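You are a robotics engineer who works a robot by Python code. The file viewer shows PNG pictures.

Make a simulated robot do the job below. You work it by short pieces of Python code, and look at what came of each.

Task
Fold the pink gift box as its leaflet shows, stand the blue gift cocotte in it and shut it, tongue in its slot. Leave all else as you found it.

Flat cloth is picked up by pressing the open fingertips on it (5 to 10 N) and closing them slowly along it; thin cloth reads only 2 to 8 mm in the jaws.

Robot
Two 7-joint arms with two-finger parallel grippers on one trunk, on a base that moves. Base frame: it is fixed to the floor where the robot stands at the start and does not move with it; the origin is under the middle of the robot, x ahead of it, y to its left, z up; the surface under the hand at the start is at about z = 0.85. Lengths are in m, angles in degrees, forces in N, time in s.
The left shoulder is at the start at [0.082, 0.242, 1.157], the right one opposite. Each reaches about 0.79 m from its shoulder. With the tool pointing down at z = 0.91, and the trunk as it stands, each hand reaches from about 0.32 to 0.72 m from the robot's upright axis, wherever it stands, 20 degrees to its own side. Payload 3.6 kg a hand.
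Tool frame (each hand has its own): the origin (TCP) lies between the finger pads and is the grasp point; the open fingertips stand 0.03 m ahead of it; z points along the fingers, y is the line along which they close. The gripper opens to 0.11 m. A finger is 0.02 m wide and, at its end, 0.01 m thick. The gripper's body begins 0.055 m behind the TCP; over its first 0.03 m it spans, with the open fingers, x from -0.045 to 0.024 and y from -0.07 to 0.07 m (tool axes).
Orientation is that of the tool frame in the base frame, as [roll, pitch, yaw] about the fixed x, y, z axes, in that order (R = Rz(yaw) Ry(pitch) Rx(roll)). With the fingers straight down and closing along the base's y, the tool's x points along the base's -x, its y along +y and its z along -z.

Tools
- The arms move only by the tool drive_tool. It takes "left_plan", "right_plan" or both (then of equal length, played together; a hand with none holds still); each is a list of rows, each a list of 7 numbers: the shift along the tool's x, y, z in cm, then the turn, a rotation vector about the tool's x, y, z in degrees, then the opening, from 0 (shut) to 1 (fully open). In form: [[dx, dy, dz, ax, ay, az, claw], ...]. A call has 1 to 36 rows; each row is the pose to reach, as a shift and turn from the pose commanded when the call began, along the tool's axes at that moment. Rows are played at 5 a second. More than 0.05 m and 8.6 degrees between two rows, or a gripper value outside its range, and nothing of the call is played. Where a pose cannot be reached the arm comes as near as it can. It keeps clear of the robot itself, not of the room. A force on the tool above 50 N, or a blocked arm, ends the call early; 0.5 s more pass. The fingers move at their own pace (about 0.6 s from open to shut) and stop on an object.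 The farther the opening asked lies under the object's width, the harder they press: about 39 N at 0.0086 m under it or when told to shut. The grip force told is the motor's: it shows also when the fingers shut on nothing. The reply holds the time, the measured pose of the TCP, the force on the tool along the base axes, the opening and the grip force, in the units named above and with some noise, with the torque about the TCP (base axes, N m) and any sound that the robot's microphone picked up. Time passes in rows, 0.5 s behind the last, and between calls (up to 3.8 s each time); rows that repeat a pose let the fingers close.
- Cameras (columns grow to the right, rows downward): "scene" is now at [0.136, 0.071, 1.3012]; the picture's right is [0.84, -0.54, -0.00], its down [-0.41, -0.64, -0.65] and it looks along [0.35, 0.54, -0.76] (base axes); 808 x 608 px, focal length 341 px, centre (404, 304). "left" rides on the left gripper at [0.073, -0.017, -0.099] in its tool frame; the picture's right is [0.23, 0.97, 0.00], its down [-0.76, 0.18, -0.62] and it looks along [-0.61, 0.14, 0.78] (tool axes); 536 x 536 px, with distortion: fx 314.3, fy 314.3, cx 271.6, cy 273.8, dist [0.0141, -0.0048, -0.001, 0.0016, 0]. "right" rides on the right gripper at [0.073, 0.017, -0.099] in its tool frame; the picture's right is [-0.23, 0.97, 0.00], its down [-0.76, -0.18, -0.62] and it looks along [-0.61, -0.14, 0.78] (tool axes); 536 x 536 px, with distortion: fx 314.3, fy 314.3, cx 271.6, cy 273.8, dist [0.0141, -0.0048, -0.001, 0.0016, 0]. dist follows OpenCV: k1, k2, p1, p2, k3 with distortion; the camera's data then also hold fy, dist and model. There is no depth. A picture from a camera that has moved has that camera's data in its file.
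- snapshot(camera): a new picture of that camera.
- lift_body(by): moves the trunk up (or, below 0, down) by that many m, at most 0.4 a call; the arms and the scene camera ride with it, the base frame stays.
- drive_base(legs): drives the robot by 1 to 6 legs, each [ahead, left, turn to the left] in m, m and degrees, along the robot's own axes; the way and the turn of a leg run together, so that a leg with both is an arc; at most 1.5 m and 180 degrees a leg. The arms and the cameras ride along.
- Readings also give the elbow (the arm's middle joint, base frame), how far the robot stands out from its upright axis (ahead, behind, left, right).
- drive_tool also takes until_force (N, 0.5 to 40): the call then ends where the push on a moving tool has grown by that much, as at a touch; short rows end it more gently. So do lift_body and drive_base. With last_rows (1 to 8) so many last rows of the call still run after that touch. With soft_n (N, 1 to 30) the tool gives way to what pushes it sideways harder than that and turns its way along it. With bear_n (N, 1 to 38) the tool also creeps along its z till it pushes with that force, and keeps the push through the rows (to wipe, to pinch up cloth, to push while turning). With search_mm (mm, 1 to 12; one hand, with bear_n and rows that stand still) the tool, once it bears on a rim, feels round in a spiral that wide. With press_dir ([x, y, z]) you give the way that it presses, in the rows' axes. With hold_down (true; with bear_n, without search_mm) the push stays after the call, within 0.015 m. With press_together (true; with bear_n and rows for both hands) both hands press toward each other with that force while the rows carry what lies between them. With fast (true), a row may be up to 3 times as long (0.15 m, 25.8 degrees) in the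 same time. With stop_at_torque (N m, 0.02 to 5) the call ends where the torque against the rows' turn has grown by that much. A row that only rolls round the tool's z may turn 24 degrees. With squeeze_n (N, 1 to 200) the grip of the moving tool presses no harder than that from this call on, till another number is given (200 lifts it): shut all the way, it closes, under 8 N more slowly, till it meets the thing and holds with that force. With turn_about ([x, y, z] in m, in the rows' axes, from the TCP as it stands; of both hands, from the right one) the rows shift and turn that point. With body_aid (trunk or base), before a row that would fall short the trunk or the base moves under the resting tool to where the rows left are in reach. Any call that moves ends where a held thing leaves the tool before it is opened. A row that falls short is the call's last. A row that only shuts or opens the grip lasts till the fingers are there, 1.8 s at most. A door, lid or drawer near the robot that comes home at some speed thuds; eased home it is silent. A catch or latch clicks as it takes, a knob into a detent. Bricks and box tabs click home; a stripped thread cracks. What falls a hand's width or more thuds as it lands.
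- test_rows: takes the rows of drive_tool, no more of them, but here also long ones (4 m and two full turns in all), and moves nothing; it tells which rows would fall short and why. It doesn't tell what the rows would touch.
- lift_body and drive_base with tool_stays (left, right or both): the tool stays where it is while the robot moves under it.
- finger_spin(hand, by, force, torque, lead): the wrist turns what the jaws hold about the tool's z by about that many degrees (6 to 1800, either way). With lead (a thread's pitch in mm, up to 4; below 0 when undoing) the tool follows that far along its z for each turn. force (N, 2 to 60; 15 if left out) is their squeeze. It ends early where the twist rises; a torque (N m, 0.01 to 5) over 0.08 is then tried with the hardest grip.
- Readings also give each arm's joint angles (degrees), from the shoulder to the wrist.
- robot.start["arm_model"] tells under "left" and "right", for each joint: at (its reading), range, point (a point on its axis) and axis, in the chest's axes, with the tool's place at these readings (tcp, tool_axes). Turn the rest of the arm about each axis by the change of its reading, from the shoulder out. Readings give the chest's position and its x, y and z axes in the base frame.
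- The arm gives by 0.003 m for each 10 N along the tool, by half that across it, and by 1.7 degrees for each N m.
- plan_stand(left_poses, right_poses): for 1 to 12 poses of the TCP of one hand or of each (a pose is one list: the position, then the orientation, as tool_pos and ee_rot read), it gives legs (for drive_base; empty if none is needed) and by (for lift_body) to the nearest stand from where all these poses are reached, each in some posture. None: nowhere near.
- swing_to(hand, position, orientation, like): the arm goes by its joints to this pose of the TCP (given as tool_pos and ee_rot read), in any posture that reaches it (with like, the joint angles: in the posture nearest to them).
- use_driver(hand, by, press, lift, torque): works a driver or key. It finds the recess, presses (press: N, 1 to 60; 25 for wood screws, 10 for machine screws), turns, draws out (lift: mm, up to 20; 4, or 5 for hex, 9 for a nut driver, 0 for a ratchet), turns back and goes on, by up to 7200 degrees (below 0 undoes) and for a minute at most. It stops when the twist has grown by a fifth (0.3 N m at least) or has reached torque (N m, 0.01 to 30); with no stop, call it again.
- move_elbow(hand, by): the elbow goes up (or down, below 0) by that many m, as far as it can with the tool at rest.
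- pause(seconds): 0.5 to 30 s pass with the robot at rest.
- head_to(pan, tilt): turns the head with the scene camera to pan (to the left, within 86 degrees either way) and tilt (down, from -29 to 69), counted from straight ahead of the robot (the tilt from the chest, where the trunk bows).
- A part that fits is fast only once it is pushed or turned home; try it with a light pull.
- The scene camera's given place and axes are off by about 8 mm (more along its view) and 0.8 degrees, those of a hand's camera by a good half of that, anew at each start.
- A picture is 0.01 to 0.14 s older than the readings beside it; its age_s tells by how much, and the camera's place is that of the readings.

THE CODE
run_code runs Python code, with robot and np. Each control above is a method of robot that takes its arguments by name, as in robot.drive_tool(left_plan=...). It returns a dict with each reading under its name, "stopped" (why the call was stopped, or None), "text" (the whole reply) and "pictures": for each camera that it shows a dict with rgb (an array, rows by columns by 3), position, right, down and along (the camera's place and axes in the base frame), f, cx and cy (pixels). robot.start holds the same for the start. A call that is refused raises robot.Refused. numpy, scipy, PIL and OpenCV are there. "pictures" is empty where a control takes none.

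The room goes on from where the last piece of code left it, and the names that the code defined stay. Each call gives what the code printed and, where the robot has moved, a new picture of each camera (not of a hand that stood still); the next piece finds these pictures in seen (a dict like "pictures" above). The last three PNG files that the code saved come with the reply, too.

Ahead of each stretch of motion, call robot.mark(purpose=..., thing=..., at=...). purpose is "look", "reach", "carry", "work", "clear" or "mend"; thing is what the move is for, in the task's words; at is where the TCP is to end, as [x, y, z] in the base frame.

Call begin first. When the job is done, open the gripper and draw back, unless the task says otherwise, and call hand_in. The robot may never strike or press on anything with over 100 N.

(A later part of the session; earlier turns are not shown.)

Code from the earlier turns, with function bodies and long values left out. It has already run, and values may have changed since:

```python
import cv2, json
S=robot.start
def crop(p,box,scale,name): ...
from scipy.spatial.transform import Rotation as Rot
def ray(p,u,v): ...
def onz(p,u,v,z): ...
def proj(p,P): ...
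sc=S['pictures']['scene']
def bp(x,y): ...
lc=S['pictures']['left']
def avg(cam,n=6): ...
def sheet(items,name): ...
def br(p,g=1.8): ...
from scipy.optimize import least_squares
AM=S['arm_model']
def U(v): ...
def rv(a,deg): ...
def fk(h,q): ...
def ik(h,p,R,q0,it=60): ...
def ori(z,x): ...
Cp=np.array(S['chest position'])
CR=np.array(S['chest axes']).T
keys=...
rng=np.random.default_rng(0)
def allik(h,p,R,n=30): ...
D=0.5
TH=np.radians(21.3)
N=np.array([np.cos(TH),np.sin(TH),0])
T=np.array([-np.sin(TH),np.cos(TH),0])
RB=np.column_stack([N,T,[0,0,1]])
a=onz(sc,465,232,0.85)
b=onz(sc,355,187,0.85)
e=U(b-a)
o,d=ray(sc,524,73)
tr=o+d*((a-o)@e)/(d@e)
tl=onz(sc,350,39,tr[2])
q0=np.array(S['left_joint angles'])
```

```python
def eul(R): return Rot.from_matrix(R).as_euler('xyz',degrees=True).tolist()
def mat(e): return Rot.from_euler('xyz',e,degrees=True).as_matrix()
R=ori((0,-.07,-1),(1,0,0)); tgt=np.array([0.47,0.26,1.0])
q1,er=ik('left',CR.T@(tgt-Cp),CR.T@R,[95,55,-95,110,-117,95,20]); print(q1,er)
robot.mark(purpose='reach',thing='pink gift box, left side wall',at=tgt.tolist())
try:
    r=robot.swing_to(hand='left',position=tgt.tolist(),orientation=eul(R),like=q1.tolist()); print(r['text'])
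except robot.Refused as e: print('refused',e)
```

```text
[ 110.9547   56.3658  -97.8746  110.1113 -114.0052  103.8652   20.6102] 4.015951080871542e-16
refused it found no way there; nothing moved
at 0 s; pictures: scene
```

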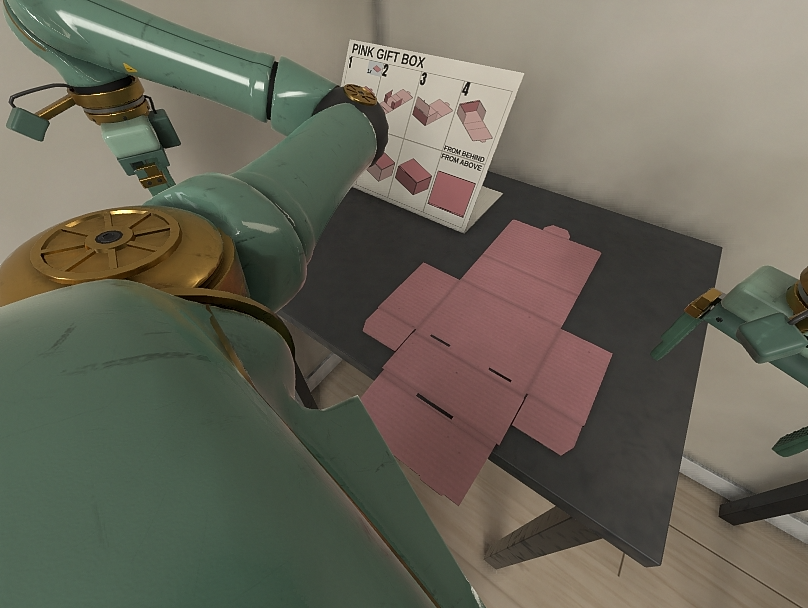

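```python
def dev(h,q0,q1):
    F=[fk(h,q0+(q1-q0)*s) for s in np.linspace(0,1,13)]
    ps=np.array([Cp+CR@f[0] for f in F]); el=np.array([Cp+CR@f[2][3] for f in F])
    d=ps[-1]-ps[0]; s=np.clip((ps-ps[0])@d/(d@d),0,1)
    return np.linalg.norm(ps-ps[0]-s[:,None]*d,axis=1).max(),ps,el
def ik3(h,p,R,q0,j3):
    lo,hi=np.array(AM[h]['range']).T
    def f(q):
        pp,RR,_,_=fk(h,q); return np.r_[p-pp,0.2*Rot.from_matrix(R@RR.T).as_rotvec(),0.01*(q[2]-j3)]
    s=least_squares(f,np.clip(q0,lo+3,hi-3),bounds=(lo+2,hi-2),x_scale=50,max_nfev=40); return s.x,np.linalg.norm(s.fun)
for tgt in ([0.47,0.26,1.0],[0.47,0.26,1.08],[0.52,0.26,1.1],[0.42,0.26,1.1]):
  for pit in (0,25,45):
    R=ori((np.sin(np.radians(pit)),-.15,-np.cos(np.radians(pit))),(1,0,1))
    for j3 in (-30,-50,-70):
        q1,er=ik3('left',CR.T@(np.array(tgt)-Cp),CR.T@R,np.array([60,30,j3,110,-120,110,20.]),j3)
        if er<0.003:
            d,ps,el=dev('left',q0,q1); print(tgt,pit,q1.round(0),'dev %.3f'%d,'elbow',el[-1].round(2),'maxt %.2f'%(ps@T).max())
```

```text
[0.47, 0.26, 1.0] 0 [  74.   52.  -50.  110. -144.  134.   -6.] dev 0.323 elbow [0.28 0.48 1.08] maxt 0.53
[0.47, 0.26, 1.0] 0 [  89.   57.  -70.  110. -126.  117.    4.] dev 0.355 elbow [0.27 0.49 1.13] maxt 0.53
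[0.47, 0.26, 1.0] 25 [  53.   54.  -30.  129. -158.  122.    6.] dev 0.303 elbow [0.23 0.49 1.03] maxt 0.53
[0.47, 0.26, 1.0] 25 [  68.   63.  -50.  129. -144.  104.   20.] dev 0.333 elbow [0.23 0.51 1.09] maxt 0.53
[0.47, 0.26, 1.0] 25 [  85.   67.  -70.  129. -136.   94.   28.] dev 0.356 elbow [0.22 0.52 1.13] maxt 0.53
[0.47, 0.26, 1.0] 45 [  42.   64.  -30.  140. -162.   93.   28.] dev 0.318 elbow [0.18 0.52 1.04] maxt 0.53
[0.47, 0.26, 1.0] 45 [  58.   71.  -50.  140. -159.   85.   39.] dev 0.337 elbow [0.18 0.53 1.09] maxt 0.53
[0.47, 0.26, 1.0] 45 [  76.   74.  -70.  140. -157.   79.   46.] dev 0.354 elbow [0.19 0.54 1.12] maxt 0.53
[0.47, 0.26, 1.08] 0 [  86.   50.  -50.  106. -147.  150.  -15.] dev 0.293 elbow [0.3  0.47 1.12] maxt 0.53
[0.47, 0.26, 1.08] 0 [ 100.   55.  -70.  106. -125.  129.   -1.] dev 0.328 elbow [0.28 0.48 1.17] maxt 0.53
[0.47, 0.26, 1.08] 25 [  68.   52.  -30.  126. -159.  138.   -2.] dev 0.273 elbow [0.27 0.48 1.07] maxt 0.53
[0.47, 0.26, 1.08] 25 [  83.   61.  -50.  126. -139.  117.   14.] dev 0.307 elbow [0.25 0.51 1.13] maxt 0.53
[0.47, 0.26, 1.08] 25 [  99.   66.  -70.  126. -128.  104.   22.] dev 0.333 elbow [0.23 0.52 1.17] maxt 0.53
[0.47, 0.26, 1.08] 45 [  60.   62.  -30.  139. -156.  108.   21.] dev 0.289 elbow [0.22 0.51 1.07] maxt 0.53
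[0.47, 0.26, 1.08] 45 [  76.   70.  -50.  139. -147.   95.   32.] dev 0.313 elbow [0.2  0.53 1.12] maxt 0.53
[0.47, 0.26, 1.08] 45 [  94.   73.  -70.  139. -143.   87.   39.] dev 0.331 elbow [0.2  0.53 1.15] maxt 0.53
[0.52, 0.26, 1.1] 0 [  90.   42.  -50.   92. -162.  160.  -32.] dev 0.299 elbow [0.33 0.44 1.13] maxt 0.53
[0.52, 0.26, 1.1] 0 [ 103.   48.  -70.   92. -131.  134.  -12.] dev 0.336 elbow [0.31 0.45 1.18] maxt 0.53
[0.52, 0.26, 1.1] 25 [  86.   54.  -50.  113. -144.  121.    6.] dev 0.316 elbow [0.28 0.48 1.13] maxt 0.53
[0.52, 0.26, 1.1] 25 [ 101.   59.  -70.  113. -129.  106.   15.] dev 0.346 elbow [0.26 0.5  1.17] maxt 0.53
[0.52, 0.26, 1.1] 45 [  65.   53.  -30.  127. -161.  114.   10.] dev 0.293 elbow [0.26 0.48 1.06] maxt 0.53
[0.52, 0.26, 1.1] 45 [  80.   63.  -50.  127. -148.   98.   25.] dev 0.322 elbow [0.24 0.51 1.12] maxt 0.53
[0.52, 0.26, 1.1] 45 [  96.   67.  -70.  127. -141.   88.   33.] dev 0.344 elbow [0.23 0.52 1.16] maxt 0.53
[0.42, 0.26, 1.1] 0 [  89.   56.  -50.  116. -137.  148.   -6.] dev 0.274 elbow [0.27 0.49 1.14] maxt 0.53
[0.42, 0.26, 1.1] 0 [ 105.   61.  -70.  116. -119.  129.    5.] dev 0.305 elbow [0.26 0.5  1.18] maxt 0.53
[0.42, 0.26, 1.1] 25 [  72.   58.  -30.  134. -148.  138.    6.] dev 0.255 elbow [0.25 0.5  1.1 ] maxt 0.53
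[0.42, 0.26, 1.1] 25 [  88.   67.  -50.  134. -132.  118.   20.] dev 0.285 elbow [0.22 0.52 1.15] maxt 0.53
[0.42, 0.26, 1.1] 25 [ 106.   71.  -70.  134. -123.  107.   25.] dev 0.307 elbow [0.21 0.53 1.18] maxt 0.53
at 0 s; pictures: none, as the robot has not moved
```

```python
from scipy.optimize import minimize
R=ori((0,-.07,-1),(1,0,0)); tgt=np.array([0.47,0.26,1.0])
q1,er=ik3('left',CR.T@(tgt-Cp),CR.T@R,np.array([89,57,-70,110,-126,117,4.]),-72); print(q1)
def cost(qm):
    c=0
    for a,b in ((q0,qm),(qm,q1)):
        F=[fk('left',a+(b-a)*s) for s in np.linspace(0,1,7)]
        ps=np.array([Cp+CR@f[0] for f in F]); el=np.array([Cp+CR@f[2][3] for f in F]); wr=np.array([Cp+CR@f[2][5] for f in F])
        c+=np.linalg.norm(np.diff(ps,axis=0),axis=1).sum()+0.3*np.linalg.norm(np.diff(el,axis=0),axis=1).sum()
        c+=0.08*sum(Rot.from_matrix(F[i+1][1]@F[i][1].T).magnitude() for i in range(6))+0.00001*((b-a)**2).sum()
        c+=300*(np.maximum(0,0.98-el[:,2])**2).sum()+300*(np.maximum(0,1.0-ps[:,2])**2).sum()+300*(np.maximum(0,np.r_[ps@T,wr@T]-0.54)**2).sum()+300*(np.maximum(0,np.r_[ps@N,wr@N]-0.6)**2).sum()
    return c
s=minimize(cost,(q0+q1)/2-[40,0,0,0,0,0,0],bounds=[(a+8,b-8) for a,b in AM['left']['range']],method='L-BFGS-B',options={'eps':1e-3}); qm=s.x; print(qm.round(0))
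for a,b in ((q0,qm),(qm,q1)):
    d,ps,el=dev('left',a,b); print(d); print(np.hstack([ps@RB,el@RB])[::2].round(2))
pm,Rm,_,_=fk('left',qm); pm=Cp+CR@pm; Rm=CR@Rm; print(pm,Rm)
```

```text
[  90.5488   55.3447  -72.      110.1184 -130.9684  121.6001   12.3588]
[ 84.  47.   3. 136. -66. 156. -13.]
0.09211524364627469
[[0.3  0.53 1.05 0.46 0.31 1.14]
 [0.25 0.5  1.11 0.45 0.31 1.14]
 [0.22 0.46 1.16 0.45 0.32 1.13]
 [0.21 0.4  1.2  0.45 0.32 1.13]
 [0.21 0.34 1.22 0.45 0.33 1.13]
 [0.22 0.28 1.23 0.45 0.33 1.13]
 [0.24 0.23 1.21 0.44 0.33 1.13]]
0.1000446410799863
[[0.24 0.23 1.21 0.44 0.33 1.13]
 [0.27 0.17 1.22 0.44 0.33 1.13]
 [0.31 0.11 1.2  0.44 0.34 1.13]
 [0.36 0.07 1.17 0.44 0.34 1.13]
 [0.42 0.05 1.12 0.44 0.34 1.13]
 [0.48 0.05 1.06 0.44 0.34 1.13]
 [0.53 0.07 1.   0.44 0.35 1.13]]
[0.1379 0.2961 1.2125] [[ 0.2472 -0.8575 -0.4512]
 [-0.9576 -0.1452 -0.2489]
 [ 0.1479  0.4936 -0.857 ]]
at 0 s; pictures: none, as the robot has not moved
```

```python
def segd(p,a,b):
    d=b-a; s=np.clip((p-a)@d/(d@d),0,1); return np.linalg.norm(p-a-s*d)
def cost2(qm):
    c=cost(qm)
    for a,b in ((q0,qm),(qm,q1)):
        for s in np.linspace(0,1,5):
            p,RR,P,A=fk('left',a+(b-a)*s)
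            for pt in (p+0.03*RR[:,2],p-0.08*RR[:,2]):
                c+=300*max(0,0.21-segd(pt,P[1],P[3]))**2+300*max(0,0.30-np.linalg.norm(pt[:2]))**2
    return c
s=minimize(cost2,np.array([60,40,0,110,-60,140,0.]),bounds=[(a+8,b-8) for a,b in AM['left']['range']],method='L-BFGS-B',options={'eps':1e-3,'maxiter':40}); qm=s.x; print(qm.round(0))
for a,b in ((q0,qm),(qm,q1)):
    d,ps,el=dev('left',a,b); print(d); print(np.hstack([ps@RB,el@RB])[::2].round(2))
pm,Rm,_,_=fk('left',qm); pm=Cp+CR@pm; Rm=CR@Rm; print(pm,Rm)
```

```text
[ 79.  46.   6.  92. -53. 154. -13.]
0.09898114622372454
[[0.3  0.53 1.05 0.46 0.31 1.14]
 [0.28 0.52 1.11 0.45 0.31 1.13]
 [0.27 0.51 1.18 0.45 0.32 1.13]
 [0.27 0.47 1.24 0.45 0.32 1.12]
 [0.28 0.42 1.3  0.45 0.33 1.12]
 [0.32 0.36 1.33 0.44 0.33 1.11]
 [0.36 0.29 1.34 0.44 0.33 1.11]]
0.11750886321376573
[[0.36 0.29 1.34 0.44 0.33 1.11]
 [0.38 0.2  1.33 0.44 0.33 1.11]
 [0.41 0.12 1.28 0.44 0.34 1.12]
 [0.44 0.07 1.21 0.44 0.34 1.13]
 [0.47 0.05 1.14 0.44 0.34 1.13]
 [0.5  0.05 1.06 0.44 0.34 1.13]
 [0.53 0.07 1.   0.44 0.35 1.13]]
[0.2298 0.4033 1.3428] [[ 0.3872 -0.4132 -0.8242]
 [-0.7688  0.3486 -0.536 ]
 [ 0.5088  0.8412 -0.1827]]
at 0 s; pictures: none, as the robot has not moved
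```

```python
qm=np.array([56,42,2,98,-58,146,-10.])
ok=True
for a,b in ((q0,qm),(qm,q1)):
    d,ps,el=dev('left',a,b); print(d); print(np.hstack([ps@RB,el@RB])[::2].round(2)); ok&=d<0.18 and (ps@T).max()<0.55 and el[:,2].min()>0.99
pm,Rm,_,_=fk('left',qm); pm=Cp+CR@pm; Rm=CR@Rm; print(pm,Rm[:,2],cost2(qm)-cost(qm))
if ok and cost2(qm)-cost(qm)<0.3:
  try:
    r=robot.swing_to(hand='left',position=pm.tolist(),orientation=eul(Rm),like=qm.tolist()); print(r['stopped'],r['left_joint angles'])
    r=robot.swing_to(hand='left',position=tgt.tolist(),orientation=eul(R),like=[105,56,-92,110,-116,106,18]); print(r['text'])
  except robot.Refused as e: print('refused',e)
```

```text
0.1388779151053084
[[0.3  0.53 1.05 0.46 0.31 1.14]
 [0.27 0.52 1.12 0.45 0.31 1.12]
 [0.26 0.49 1.19 0.45 0.31 1.1 ]
 [0.28 0.44 1.25 0.44 0.32 1.08]
 [0.31 0.37 1.29 0.44 0.32 1.06]
 [0.36 0.29 1.29 0.43 0.32 1.04]
 [0.41 0.21 1.25 0.41 0.32 1.02]]
0.09690667328333845
[[0.41 0.21 1.25 0.41 0.32 1.02]
 [0.41 0.13 1.23 0.42 0.33 1.04]
 [0.42 0.08 1.19 0.43 0.33 1.06]
 [0.43 0.05 1.13 0.44 0.33 1.08]
 [0.46 0.04 1.08 0.44 0.34 1.1 ]
 [0.49 0.05 1.04 0.44 0.34 1.12]
 [0.53 0.07 1.   0.44 0.35 1.13]]
[0.3041 0.341  1.2524] [-0.8052 -0.5867  0.0857] 0.12037953186920469
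None [61.3, 62.1, -21.3, 98.2, -52.7, 150.2, -37.0]
time: 5.8
left_tool_pos: [0.4697, 0.2602, 1.0002]
left_ee_rot: [176.2, -0.1, 0.1]
left_ft_force: [0.9, 0.3, 0.0]
left_moment: [0.01, 0.0, 0.01]
left_opening: 0.1098
left_finger_force: 0.1
left_joint angles: [105.8, 57.0, -91.3, 110.6, -118.1, 108.3, 19.2]
left_elbow: [0.2751, 0.4859, 1.1789]
right_tool_pos: [0.4881, 0.0155, 1.0121]
right_ee_rot: [-179.9, 0.0, -179.9]
right_ft_force: [1.0, 0.2, -0.1]
right_moment: [0.0, 0.02, 0.03]
right_opening: 0.1101
right_finger_force: 0.0
right_joint angles: [117.3, 7.0, -104.1, 84.7, -100.6, 96.2, -135.2]
right_elbow: [0.3833, -0.2543, 1.2421]
trunk travel left (down, up): [-0.273, 0.49]
robot x, y, heading: [-0.0012, -0.0039, 0.1]
stands out: [0.57, 0.273, 0.553, 0.316]
chest position: [0.0613, 0.0014, 1.1602]
chest axes: [[0.985, 0.0, -0.1728], [0.0, 1.0, -0.0001], [0.1728, 0.0001, 0.985]]
head pan, tilt: [57.4, 49.7]
at 6 s; pictures: scene, left
```

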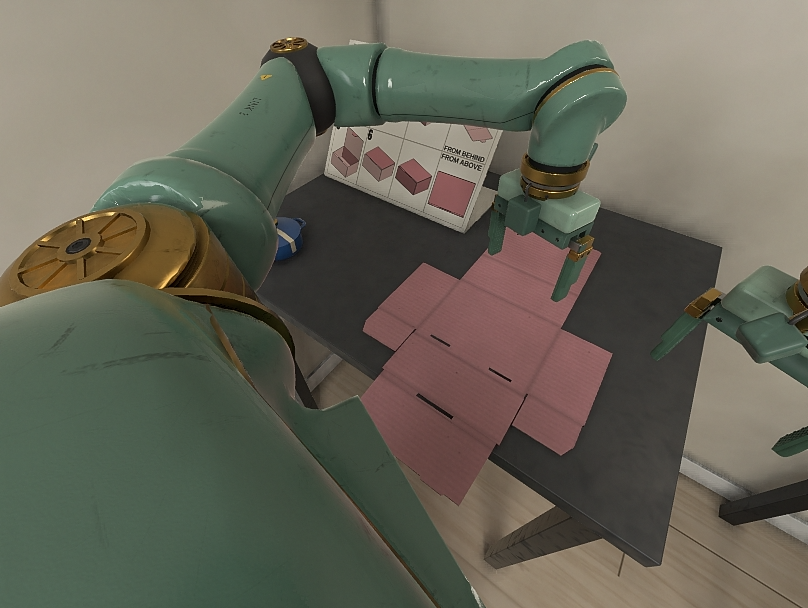

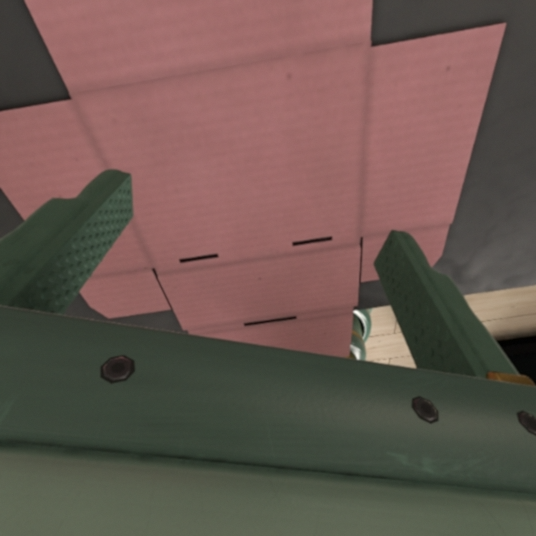

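```python
LOG=[(S,S['pictures']),(r,dict(seen))]
crop(seen['scene'],(318,110,500,240),7,'a.png')
crop(seen['left'],(0,0,536,380),2.6,'b.png')
robot.mark(purpose='reach',thing='pink gift box',at=[0.32,0.48,1.0])
r=robot.drive_base(legs=[[-0.011,0.072,21.2]]); print(r['text'])
r=robot.head_to(pan=8,tilt=46); print(r['head pan, tilt'])
```

```text
time: 7.4
left_tool_pos: [0.3187, 0.4809, 1.0001]
left_ee_rot: [176.1, 0.0, 21.5]
left_ft_force: [-0.1, -0.9, 0.5]
left_moment: [0.04, 0.04, 0.04]
left_opening: 0.1098
left_finger_force: 0.0
left_joint angles: [105.8, 57.0, -91.2, 110.6, -118.1, 108.3, 19.2]
left_elbow: [0.0549, 0.6208, 1.1752]
right_tool_pos: [0.4255, 0.2594, 1.013]
right_ee_rot: [-180.0, -0.1, -158.7]
right_ft_force: [0.7, -0.3, 0.6]
right_moment: [0.0, 0.03, -0.01]
right_opening: 0.1101
right_finger_force: 0.1
right_joint angles: [117.3, 7.0, -104.2, 84.7, -100.6, 96.3, -135.2]
right_elbow: [0.4212, -0.0265, 1.2418]
trunk travel left (down, up): [-0.273, 0.49]
robot x, y, heading: [-0.025, 0.0665, 21.2]
stands out: [0.571, 0.301, 0.553, 0.317]
chest position: [0.0346, 0.0911, 1.1598]
chest axes: [[0.9174, 0.3583, -0.1733], [-0.3637, 0.9315, 0.0007], [0.1617, 0.0624, 0.9849]]
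head pan, tilt: [57.3, 49.7]
[8.0, 45.9]
at 9 s; pictures: scene, right, left, a.png, b.png
```

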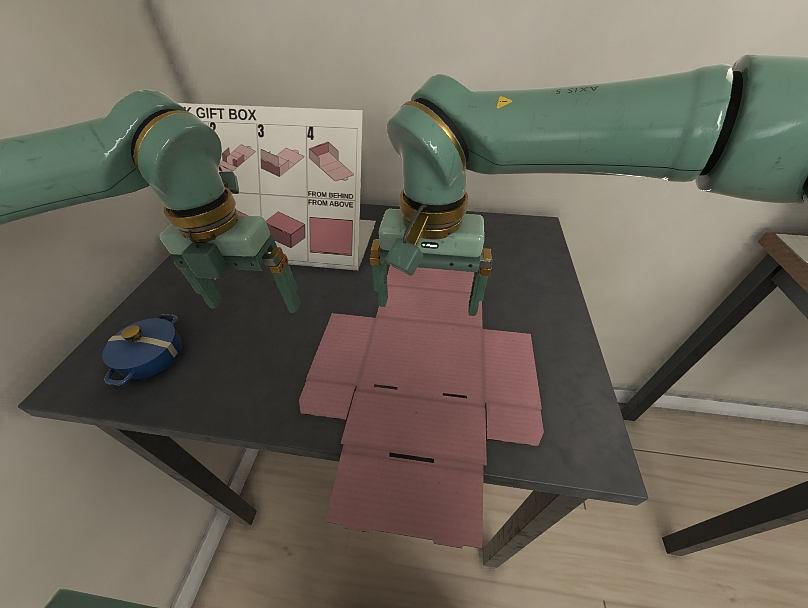

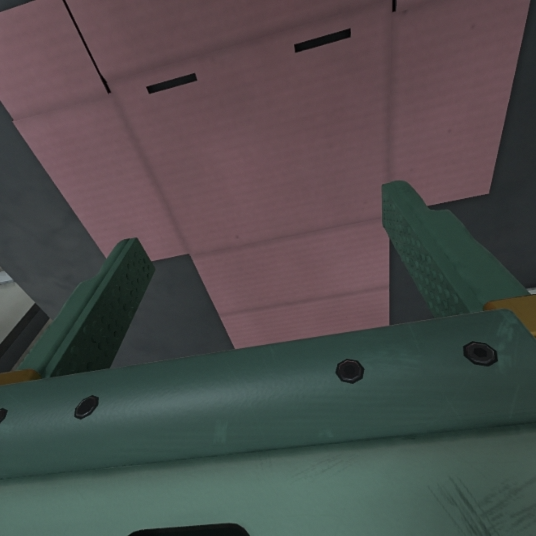

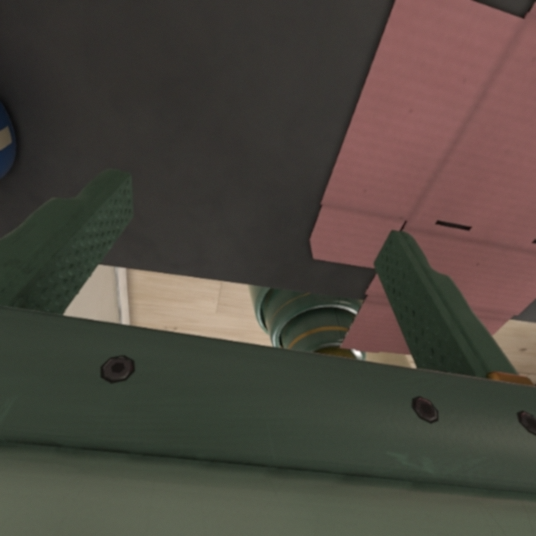

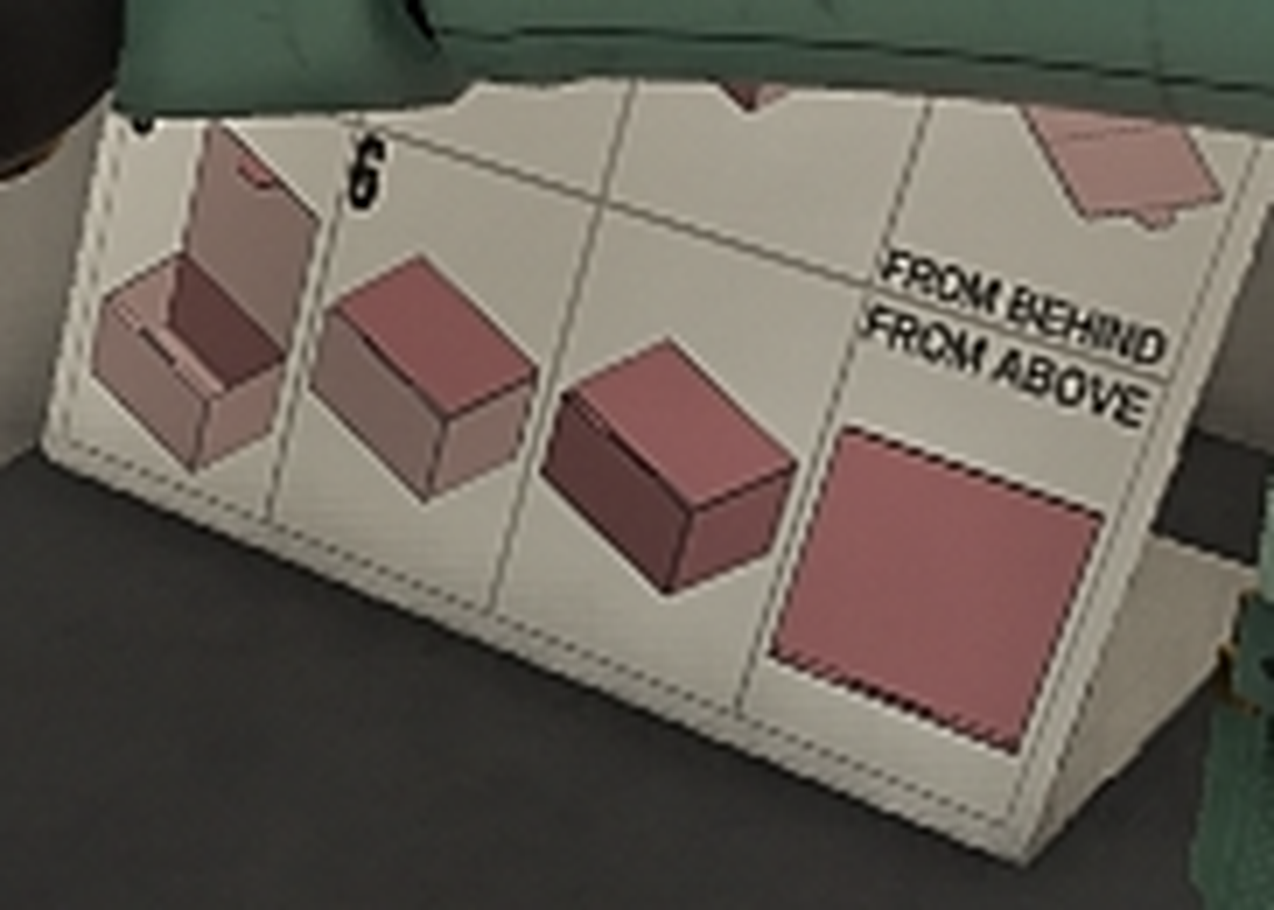

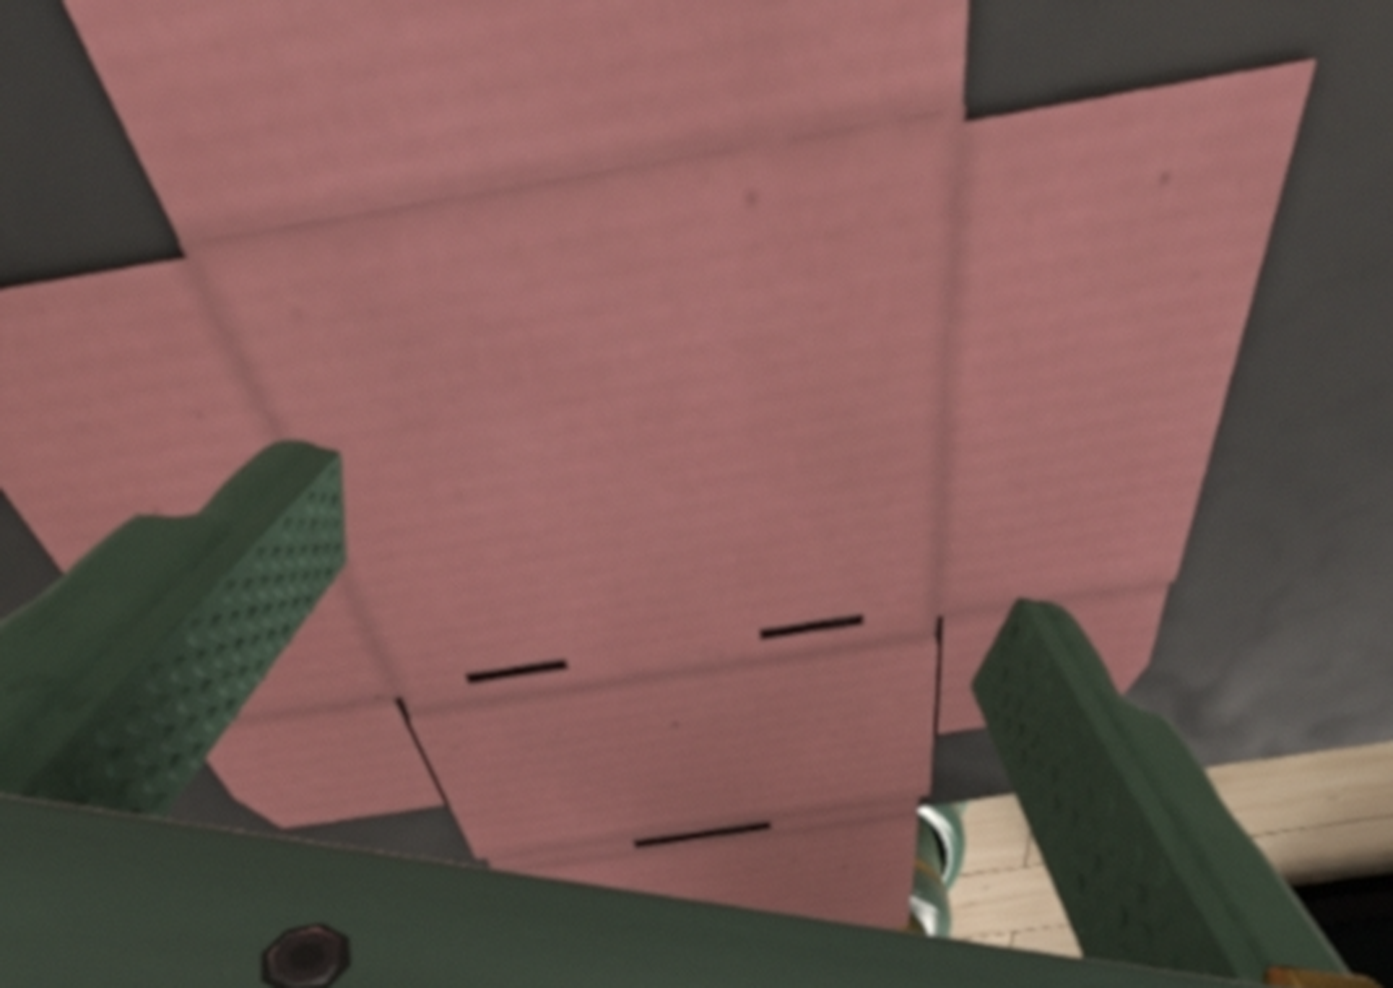

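```python
LOG.append((r,dict(seen)))
def rect(p,O,Rb,xr,yr,res=0.0004,z=0.0):
    xs=np.arange(xr[1],xr[0],-res); ys=np.arange(yr[1],yr[0],-res)
    Y,X=np.meshgrid(ys,xs); P=O+np.stack([X.ravel(),Y.ravel(),0*X.ravel()+z],1)@Rb.T
    uv=proj(p,P).astype(np.float32)
    return cv2.remap(p['rgb'],uv[:,0].reshape(X.shape),uv[:,1].reshape(X.shape),cv2.INTER_CUBIC)
O=np.array([0.427,0.273,0.852])
crop(br(seen['scene'],1.4),(290,260,560,560),4.5,'a.png')
crop(br(seen['right'],1.7),(0,0,536,380),2.8,'b.png')
crop(br(seen['left'],1.5),(0,0,536,380),2.8,'c.png')
```

```text
at 9 s; pictures: a.png, b.png, c.png
```

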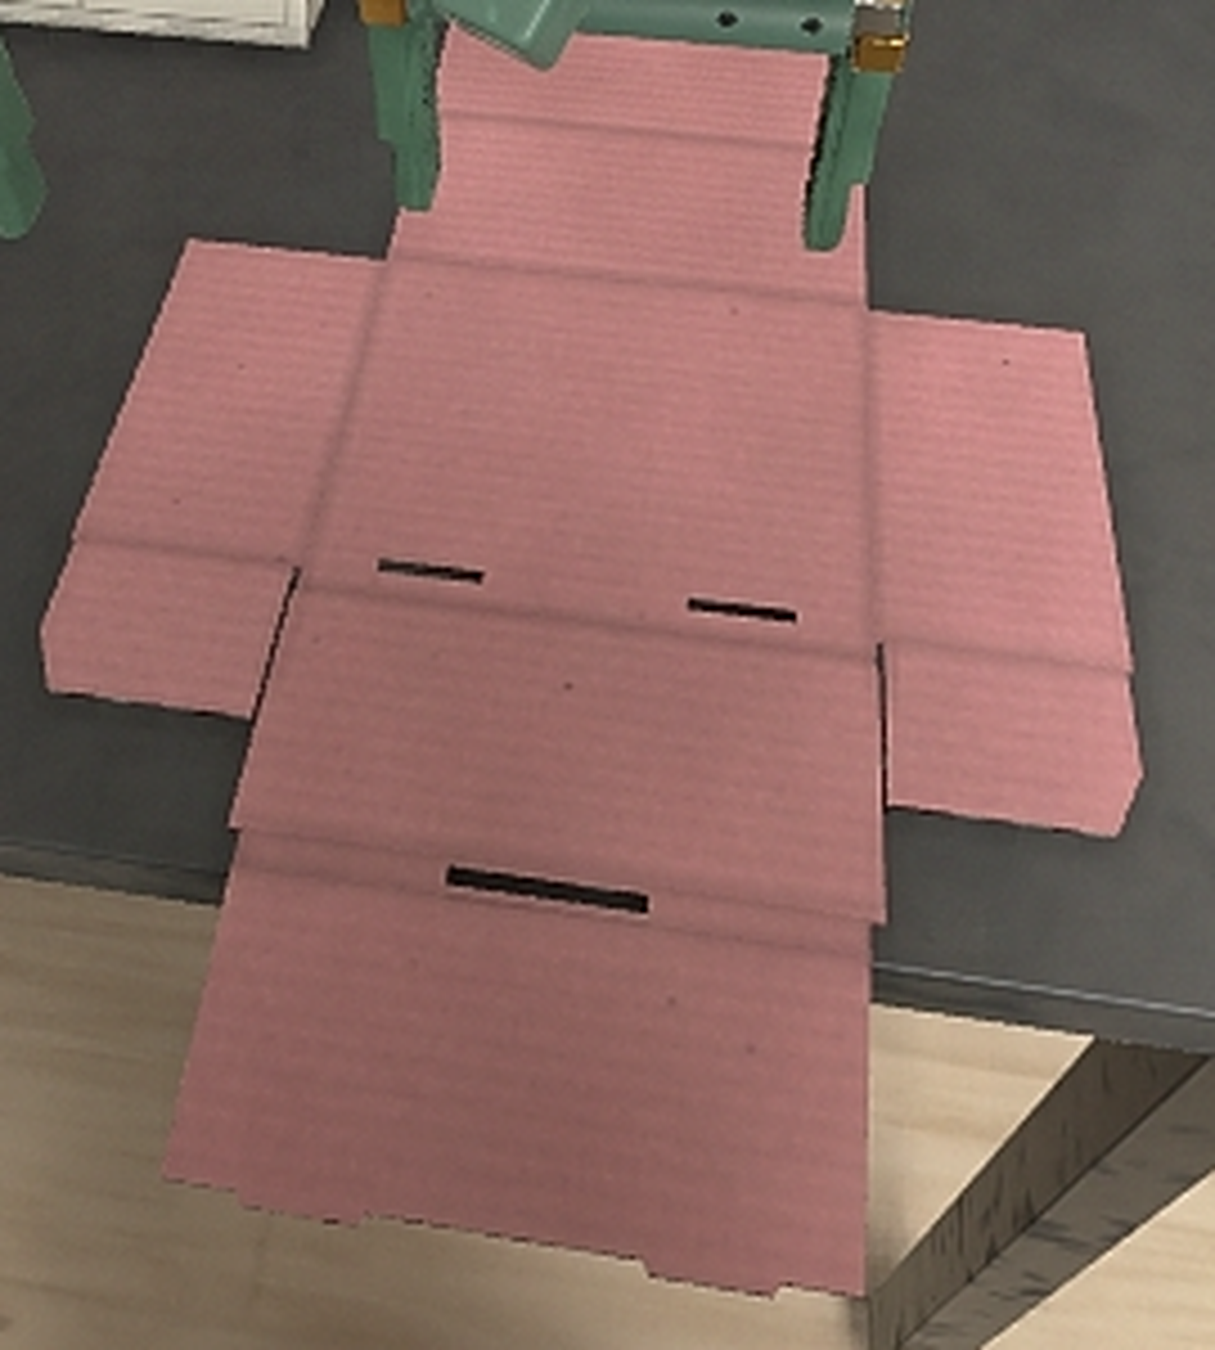

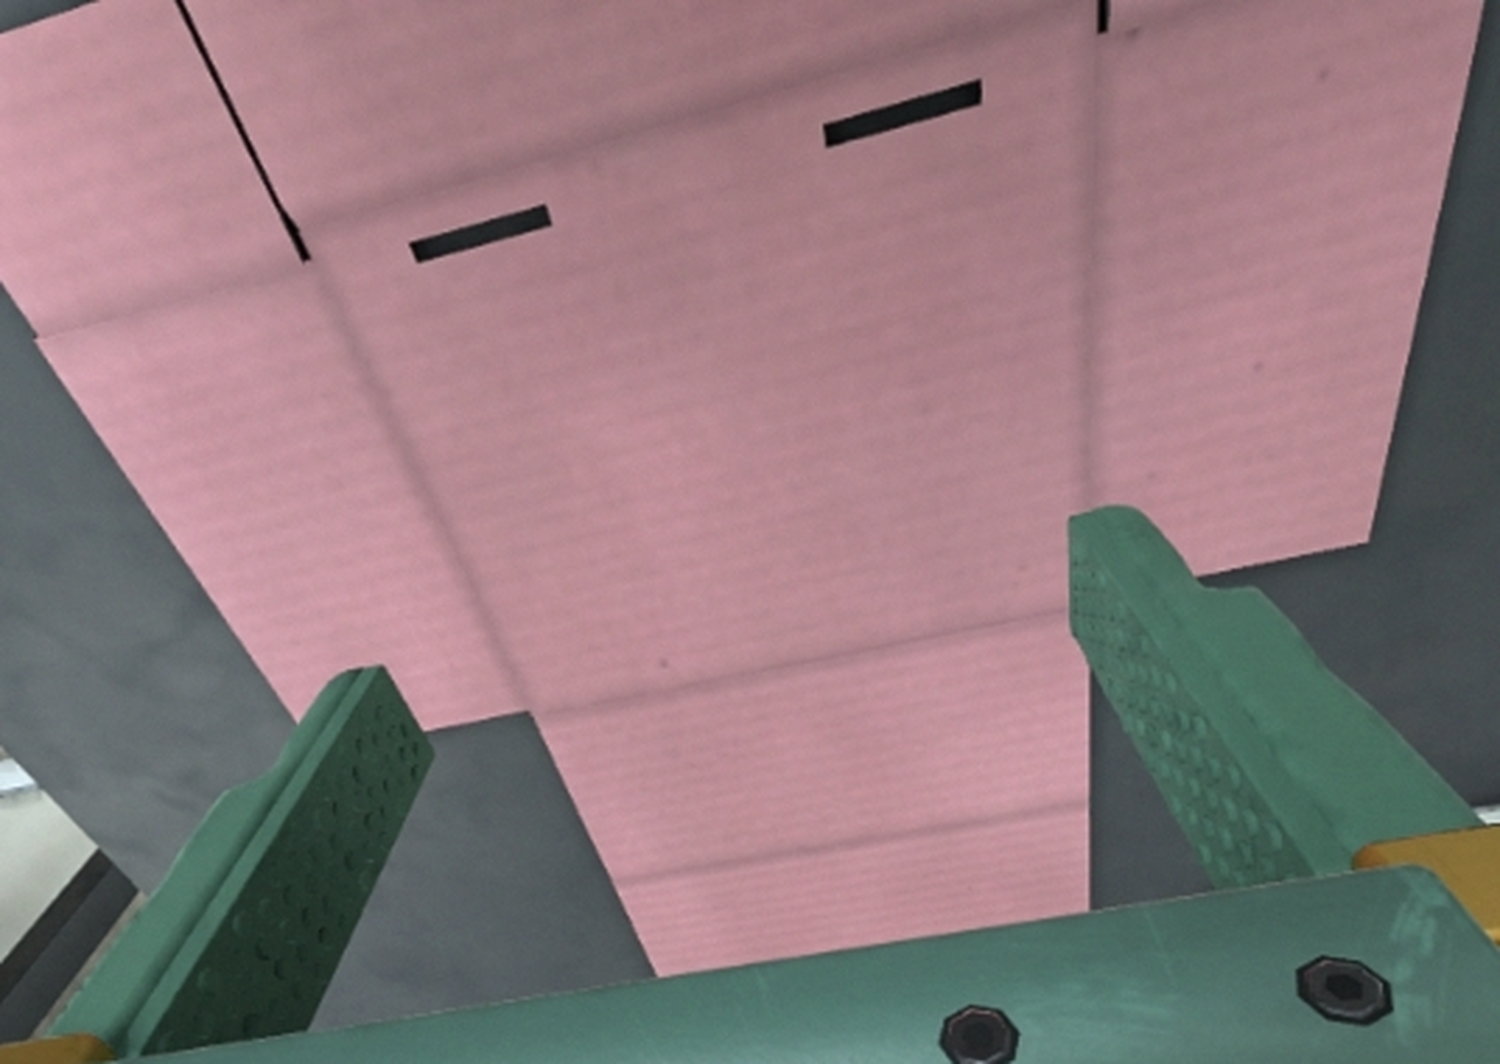

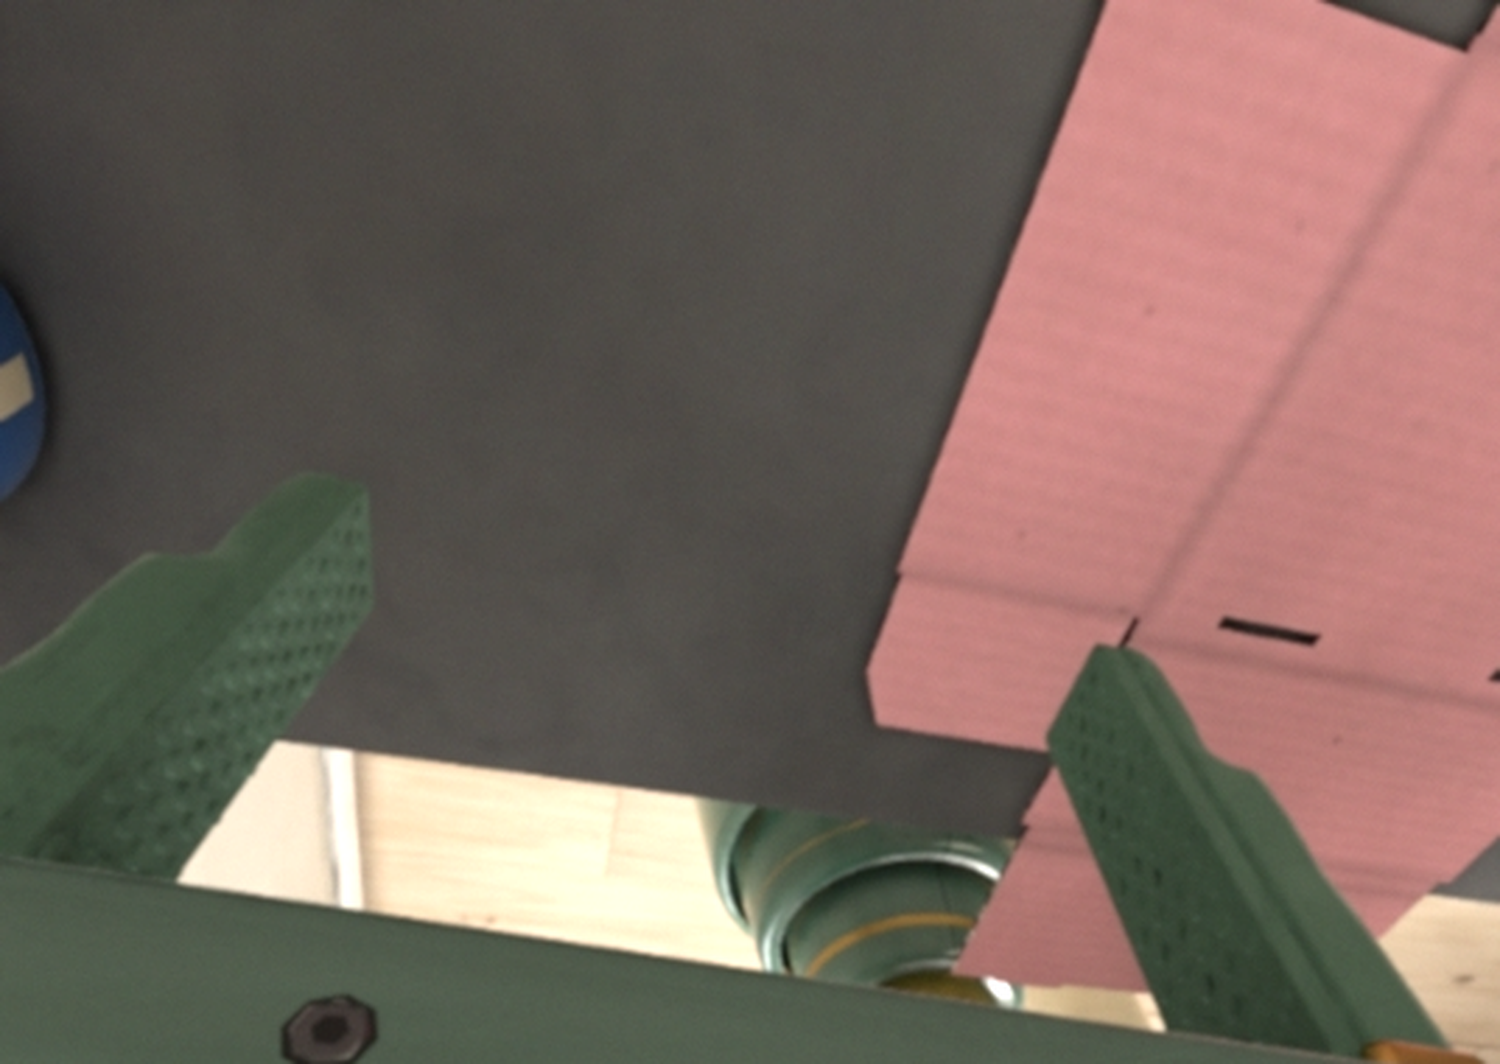

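```python
def px(x0,y0,s,d): return {k:(x0+v[0]/s-0.5,y0+v[1]/s-0.5) for k,v in d.items()}
OBS=[('scene',LOG[0],px(340,200,4,{'nL':(480,319),'nR':(884,515),'gL':(302,517),'gR':(749,776),'wbL':(335,248),'wfL':(152,431),'wbR':(1090,614),'wfR':(976,906),'lidL':(692,75),'lidR':(1047,209),'fL':(169,668),'fR':(637,981),'iR':(476,1223),'e1R':(690,899),'e2R':(884,1022),'e3R':(937,990),'e1L':(217,604),'e2L':(91,522),'e3L':(102,483),'t1L':(853,100),'t1R':(907,120),'t0L':(812,119),'t0R':(918,158),'slL':(309,777),'slR':(450,872),'soL':(364,541),'siL':(439,583),'siR':(597,675),'soR':(685,724),'bL':(575,214),'bR':(951,385)})),
('scene',LOG[2],px(290,260,4.5,{'nL':(386,260),'nR':(868,311),'gL':(296,567),'gR':(880,644),'wbL':(189,238),'wbR':(1084,334),'wfL':(73,540),'wfR':(1133,673),'fL':(230,826),'fR':(886,924),'iL':(163,1177),'iR':(865,1297),'e1L':(250,716),'e2L':(48,689),'e3L':(40,630),'e1R':(887,803),'e2R':(1117,836),'e3R':(1143,774),'slL':(447,874),'slR':(648,904),'soL':(378,565),'siL':(483,578),'siR':(688,603),'soR':(796,617),'toL':(238,1206),'tiL':(358,1225),'tiR':(649,1276),'toR':(774,1297)})),
('right',LOG[2],px(0,0,2.8,{'gR':(307,260),'gL':(1103,32),'wfR':(35,338),'nR':(530,710),'wbL':(1368,541),'soR':(414,253),'siR':(548,214),'siL':(826,136),'soL':(981,91),'bR':(615,884),'bL':(1088,801)})),
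('right',LOG[0],{'nR':(360+(1214-640)/4-.5,130+91/4-.5),'wfR':(327,40)}),
('left',LOG[1],px(0,0,2.6,{'nL':(185,258),'nR':(965,121),'wbR':(1315,59),'wfR':(1176,580),'gL':(399,698),'gR':(940,617),'soL':(468,679),'siL':(566,664),'siR':(761,634),'soR':(862,619),'slL':(635,844),'slR':(769,825),'fR':(930,797),'e2L':(282,828),'e1R':(938,735),'e1L':(440,804)})),
('left',LOG[2],px(0,0,2.8,{'nL':(1467,51),'wfL':(897,572),'gL':(1135,619),'soL':(1222,623),'siL':(1318,640),'e3L':(866,672),'e2L':(876,724),'fL':(1022,825),'iL':(952,973)}))]
TIP={'right':px(0,0,2.8,{(1,-1):(384,665),(-1,-1):(436,750),(1,1):(1068,518),(-1,1):(1071,633)}),'left':px(0,0,2.8,{(1,-1):(368,486),(-1,-1):(373,603),(1,1):(1096,645),(-1,1):(1046,738)})}
def corr(p,c):
    Rc=np.column_stack([p['right'],p['down'],p['along']]); q=dict(p)
    q['position']=p['position']+Rc@c[:3]; Rn=Rc@Rot.from_rotvec(c[3:6]).as_matrix(); q['right'],q['down'],q['along']=Rn.T; return q
names=sorted({k[:-1] for _,_,o in OBS for k in o})
x0=[]
for n in names:
    for cam,L,o in OBS:
        k=n+'L' if n+'L' in o else n+'R'
        if k in o: P=RB.T@(onz(L[1][cam],*o[k],0.852)-O); x0+=[P[0],abs(P[1]),0]; break
CI={'scene':0,'left':1,'right':2}
def resid(x,show=False):
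    c=x[:18].reshape(3,6); Ob=x[18:21]; Rb=rv((0,0,1),x[21]); tipz,tipx=x[22:24]; pv=x[24:24+6*len(OBS)].reshape(-1,6); P=x[24+6*len(OBS):].reshape(-1,3)
    out=[c[0,:3]/0.006,c[0,3:]/0.01,c[1:,:3].ravel()/0.003,c[1:,3:].ravel()/0.006,[(tipz-.03)/.0007,(tipx-.01)/.001],pv[:,:3].ravel()/.0005,pv[:,3:].ravel()/.0015,[P[i,2]/(0.01 if n in('i','to','ti') else 0.0005) for i,n in enumerate(names)]]
    for j,(cam,L,o) in enumerate(OBS):
        p=corr(L[1][cam],c[CI[cam]]+pv[j])
        Pw=np.array([Ob+Rb@(P[names.index(k[:-1])]*[1,1 if k[-1]=='L' else -1,1]) for k in o])
        e=proj(p,Pw)-np.array(list(o.values())); out.append(e.ravel()/0.5)
        if show: print(cam,np.sqrt((e**2).mean()))
    for h in TIP:
        L=LOG[2]; p=corr(L[1][h],c[CI[h]]); Rt=mat(L[0][h+'_ee_rot'])
        Pw=np.array([L[0][h+'_tool_pos']+Rt@[tipx*a,.055*b,tipz] for a,b in TIP[h]])
        e=proj(p,Pw)-np.array(list(TIP[h].values())); out.append(e.ravel()/1.0)
        if show: print(h,e.round(1).tolist())
    return np.concatenate(out)
x=least_squares(resid,np.r_[np.zeros(18),O,21.3,.03,.01,np.zeros(6*len(OBS)),x0],x_scale='jac').x; resid(x,True)
CAL={k:x[6*i:6*i+6] for k,i in CI.items()}; print(CAL,x[18:24])
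PT=dict(zip(names,x[24+6*len(OBS):].reshape(-1,3)))
for n in names: print(n,(PT[n]*1000).round(1))
```

```text
scene 0.26951794628626297
scene 0.24151025589125902
right 0.27093702734235386
right 0.2276511310306257
left 0.37296697429149805
left 0.1704368158646573
right [[0.5, 0.0], [0.3, 1.2], [-0.3, 0.4], [-0.8, -1.5]]
left [[-0.0, 0.1], [0.2, 0.7], [-0.1, -0.4], [-0.5, 0.2]]
{'scene': array([ 0.0104,  0.0011, -0.0147, -0.0005, -0.0042,  0.0017]), 'left': array([ 0.0041,  0.0029,  0.0112,  0.0016, -0.0018, -0.0025]), 'right': array([ 0.0061, -0.0011,  0.0031,  0.0006,  0.0073,  0.0004])} [ 0.4627  0.2753  0.8514 21.2025  0.0296  0.0094]
b [132.8  95.6   0. ]
e1 [-154.1  100.4    0.3]
e2 [-154.2  167.5    0. ]
e3 [-134.5  177.6    0.1]
f [-189.2   97.9    0.3]
g [-99.5  98.4  -0.5]
i [-280.    90.7   -1.1]
lid [278.4  96.4   0. ]
n [43.3 97.1 -0.1]
si [-94.9  34.9   0. ]
sl [-193.6   29.5   -0.1]
so [-95.   70.9   0.3]
t0 [280.6  28.9  -0.1]
t1 [308.3  14.9   0.1]
ti [-283.5   37.3    0.8]
to [-284.1   68.2    3.3]
wb [ 43.1 179.1   0.1]
wf [-99.2 179.1  -0.4]
at 9 s; pictures: none, as the robot has not moved
```

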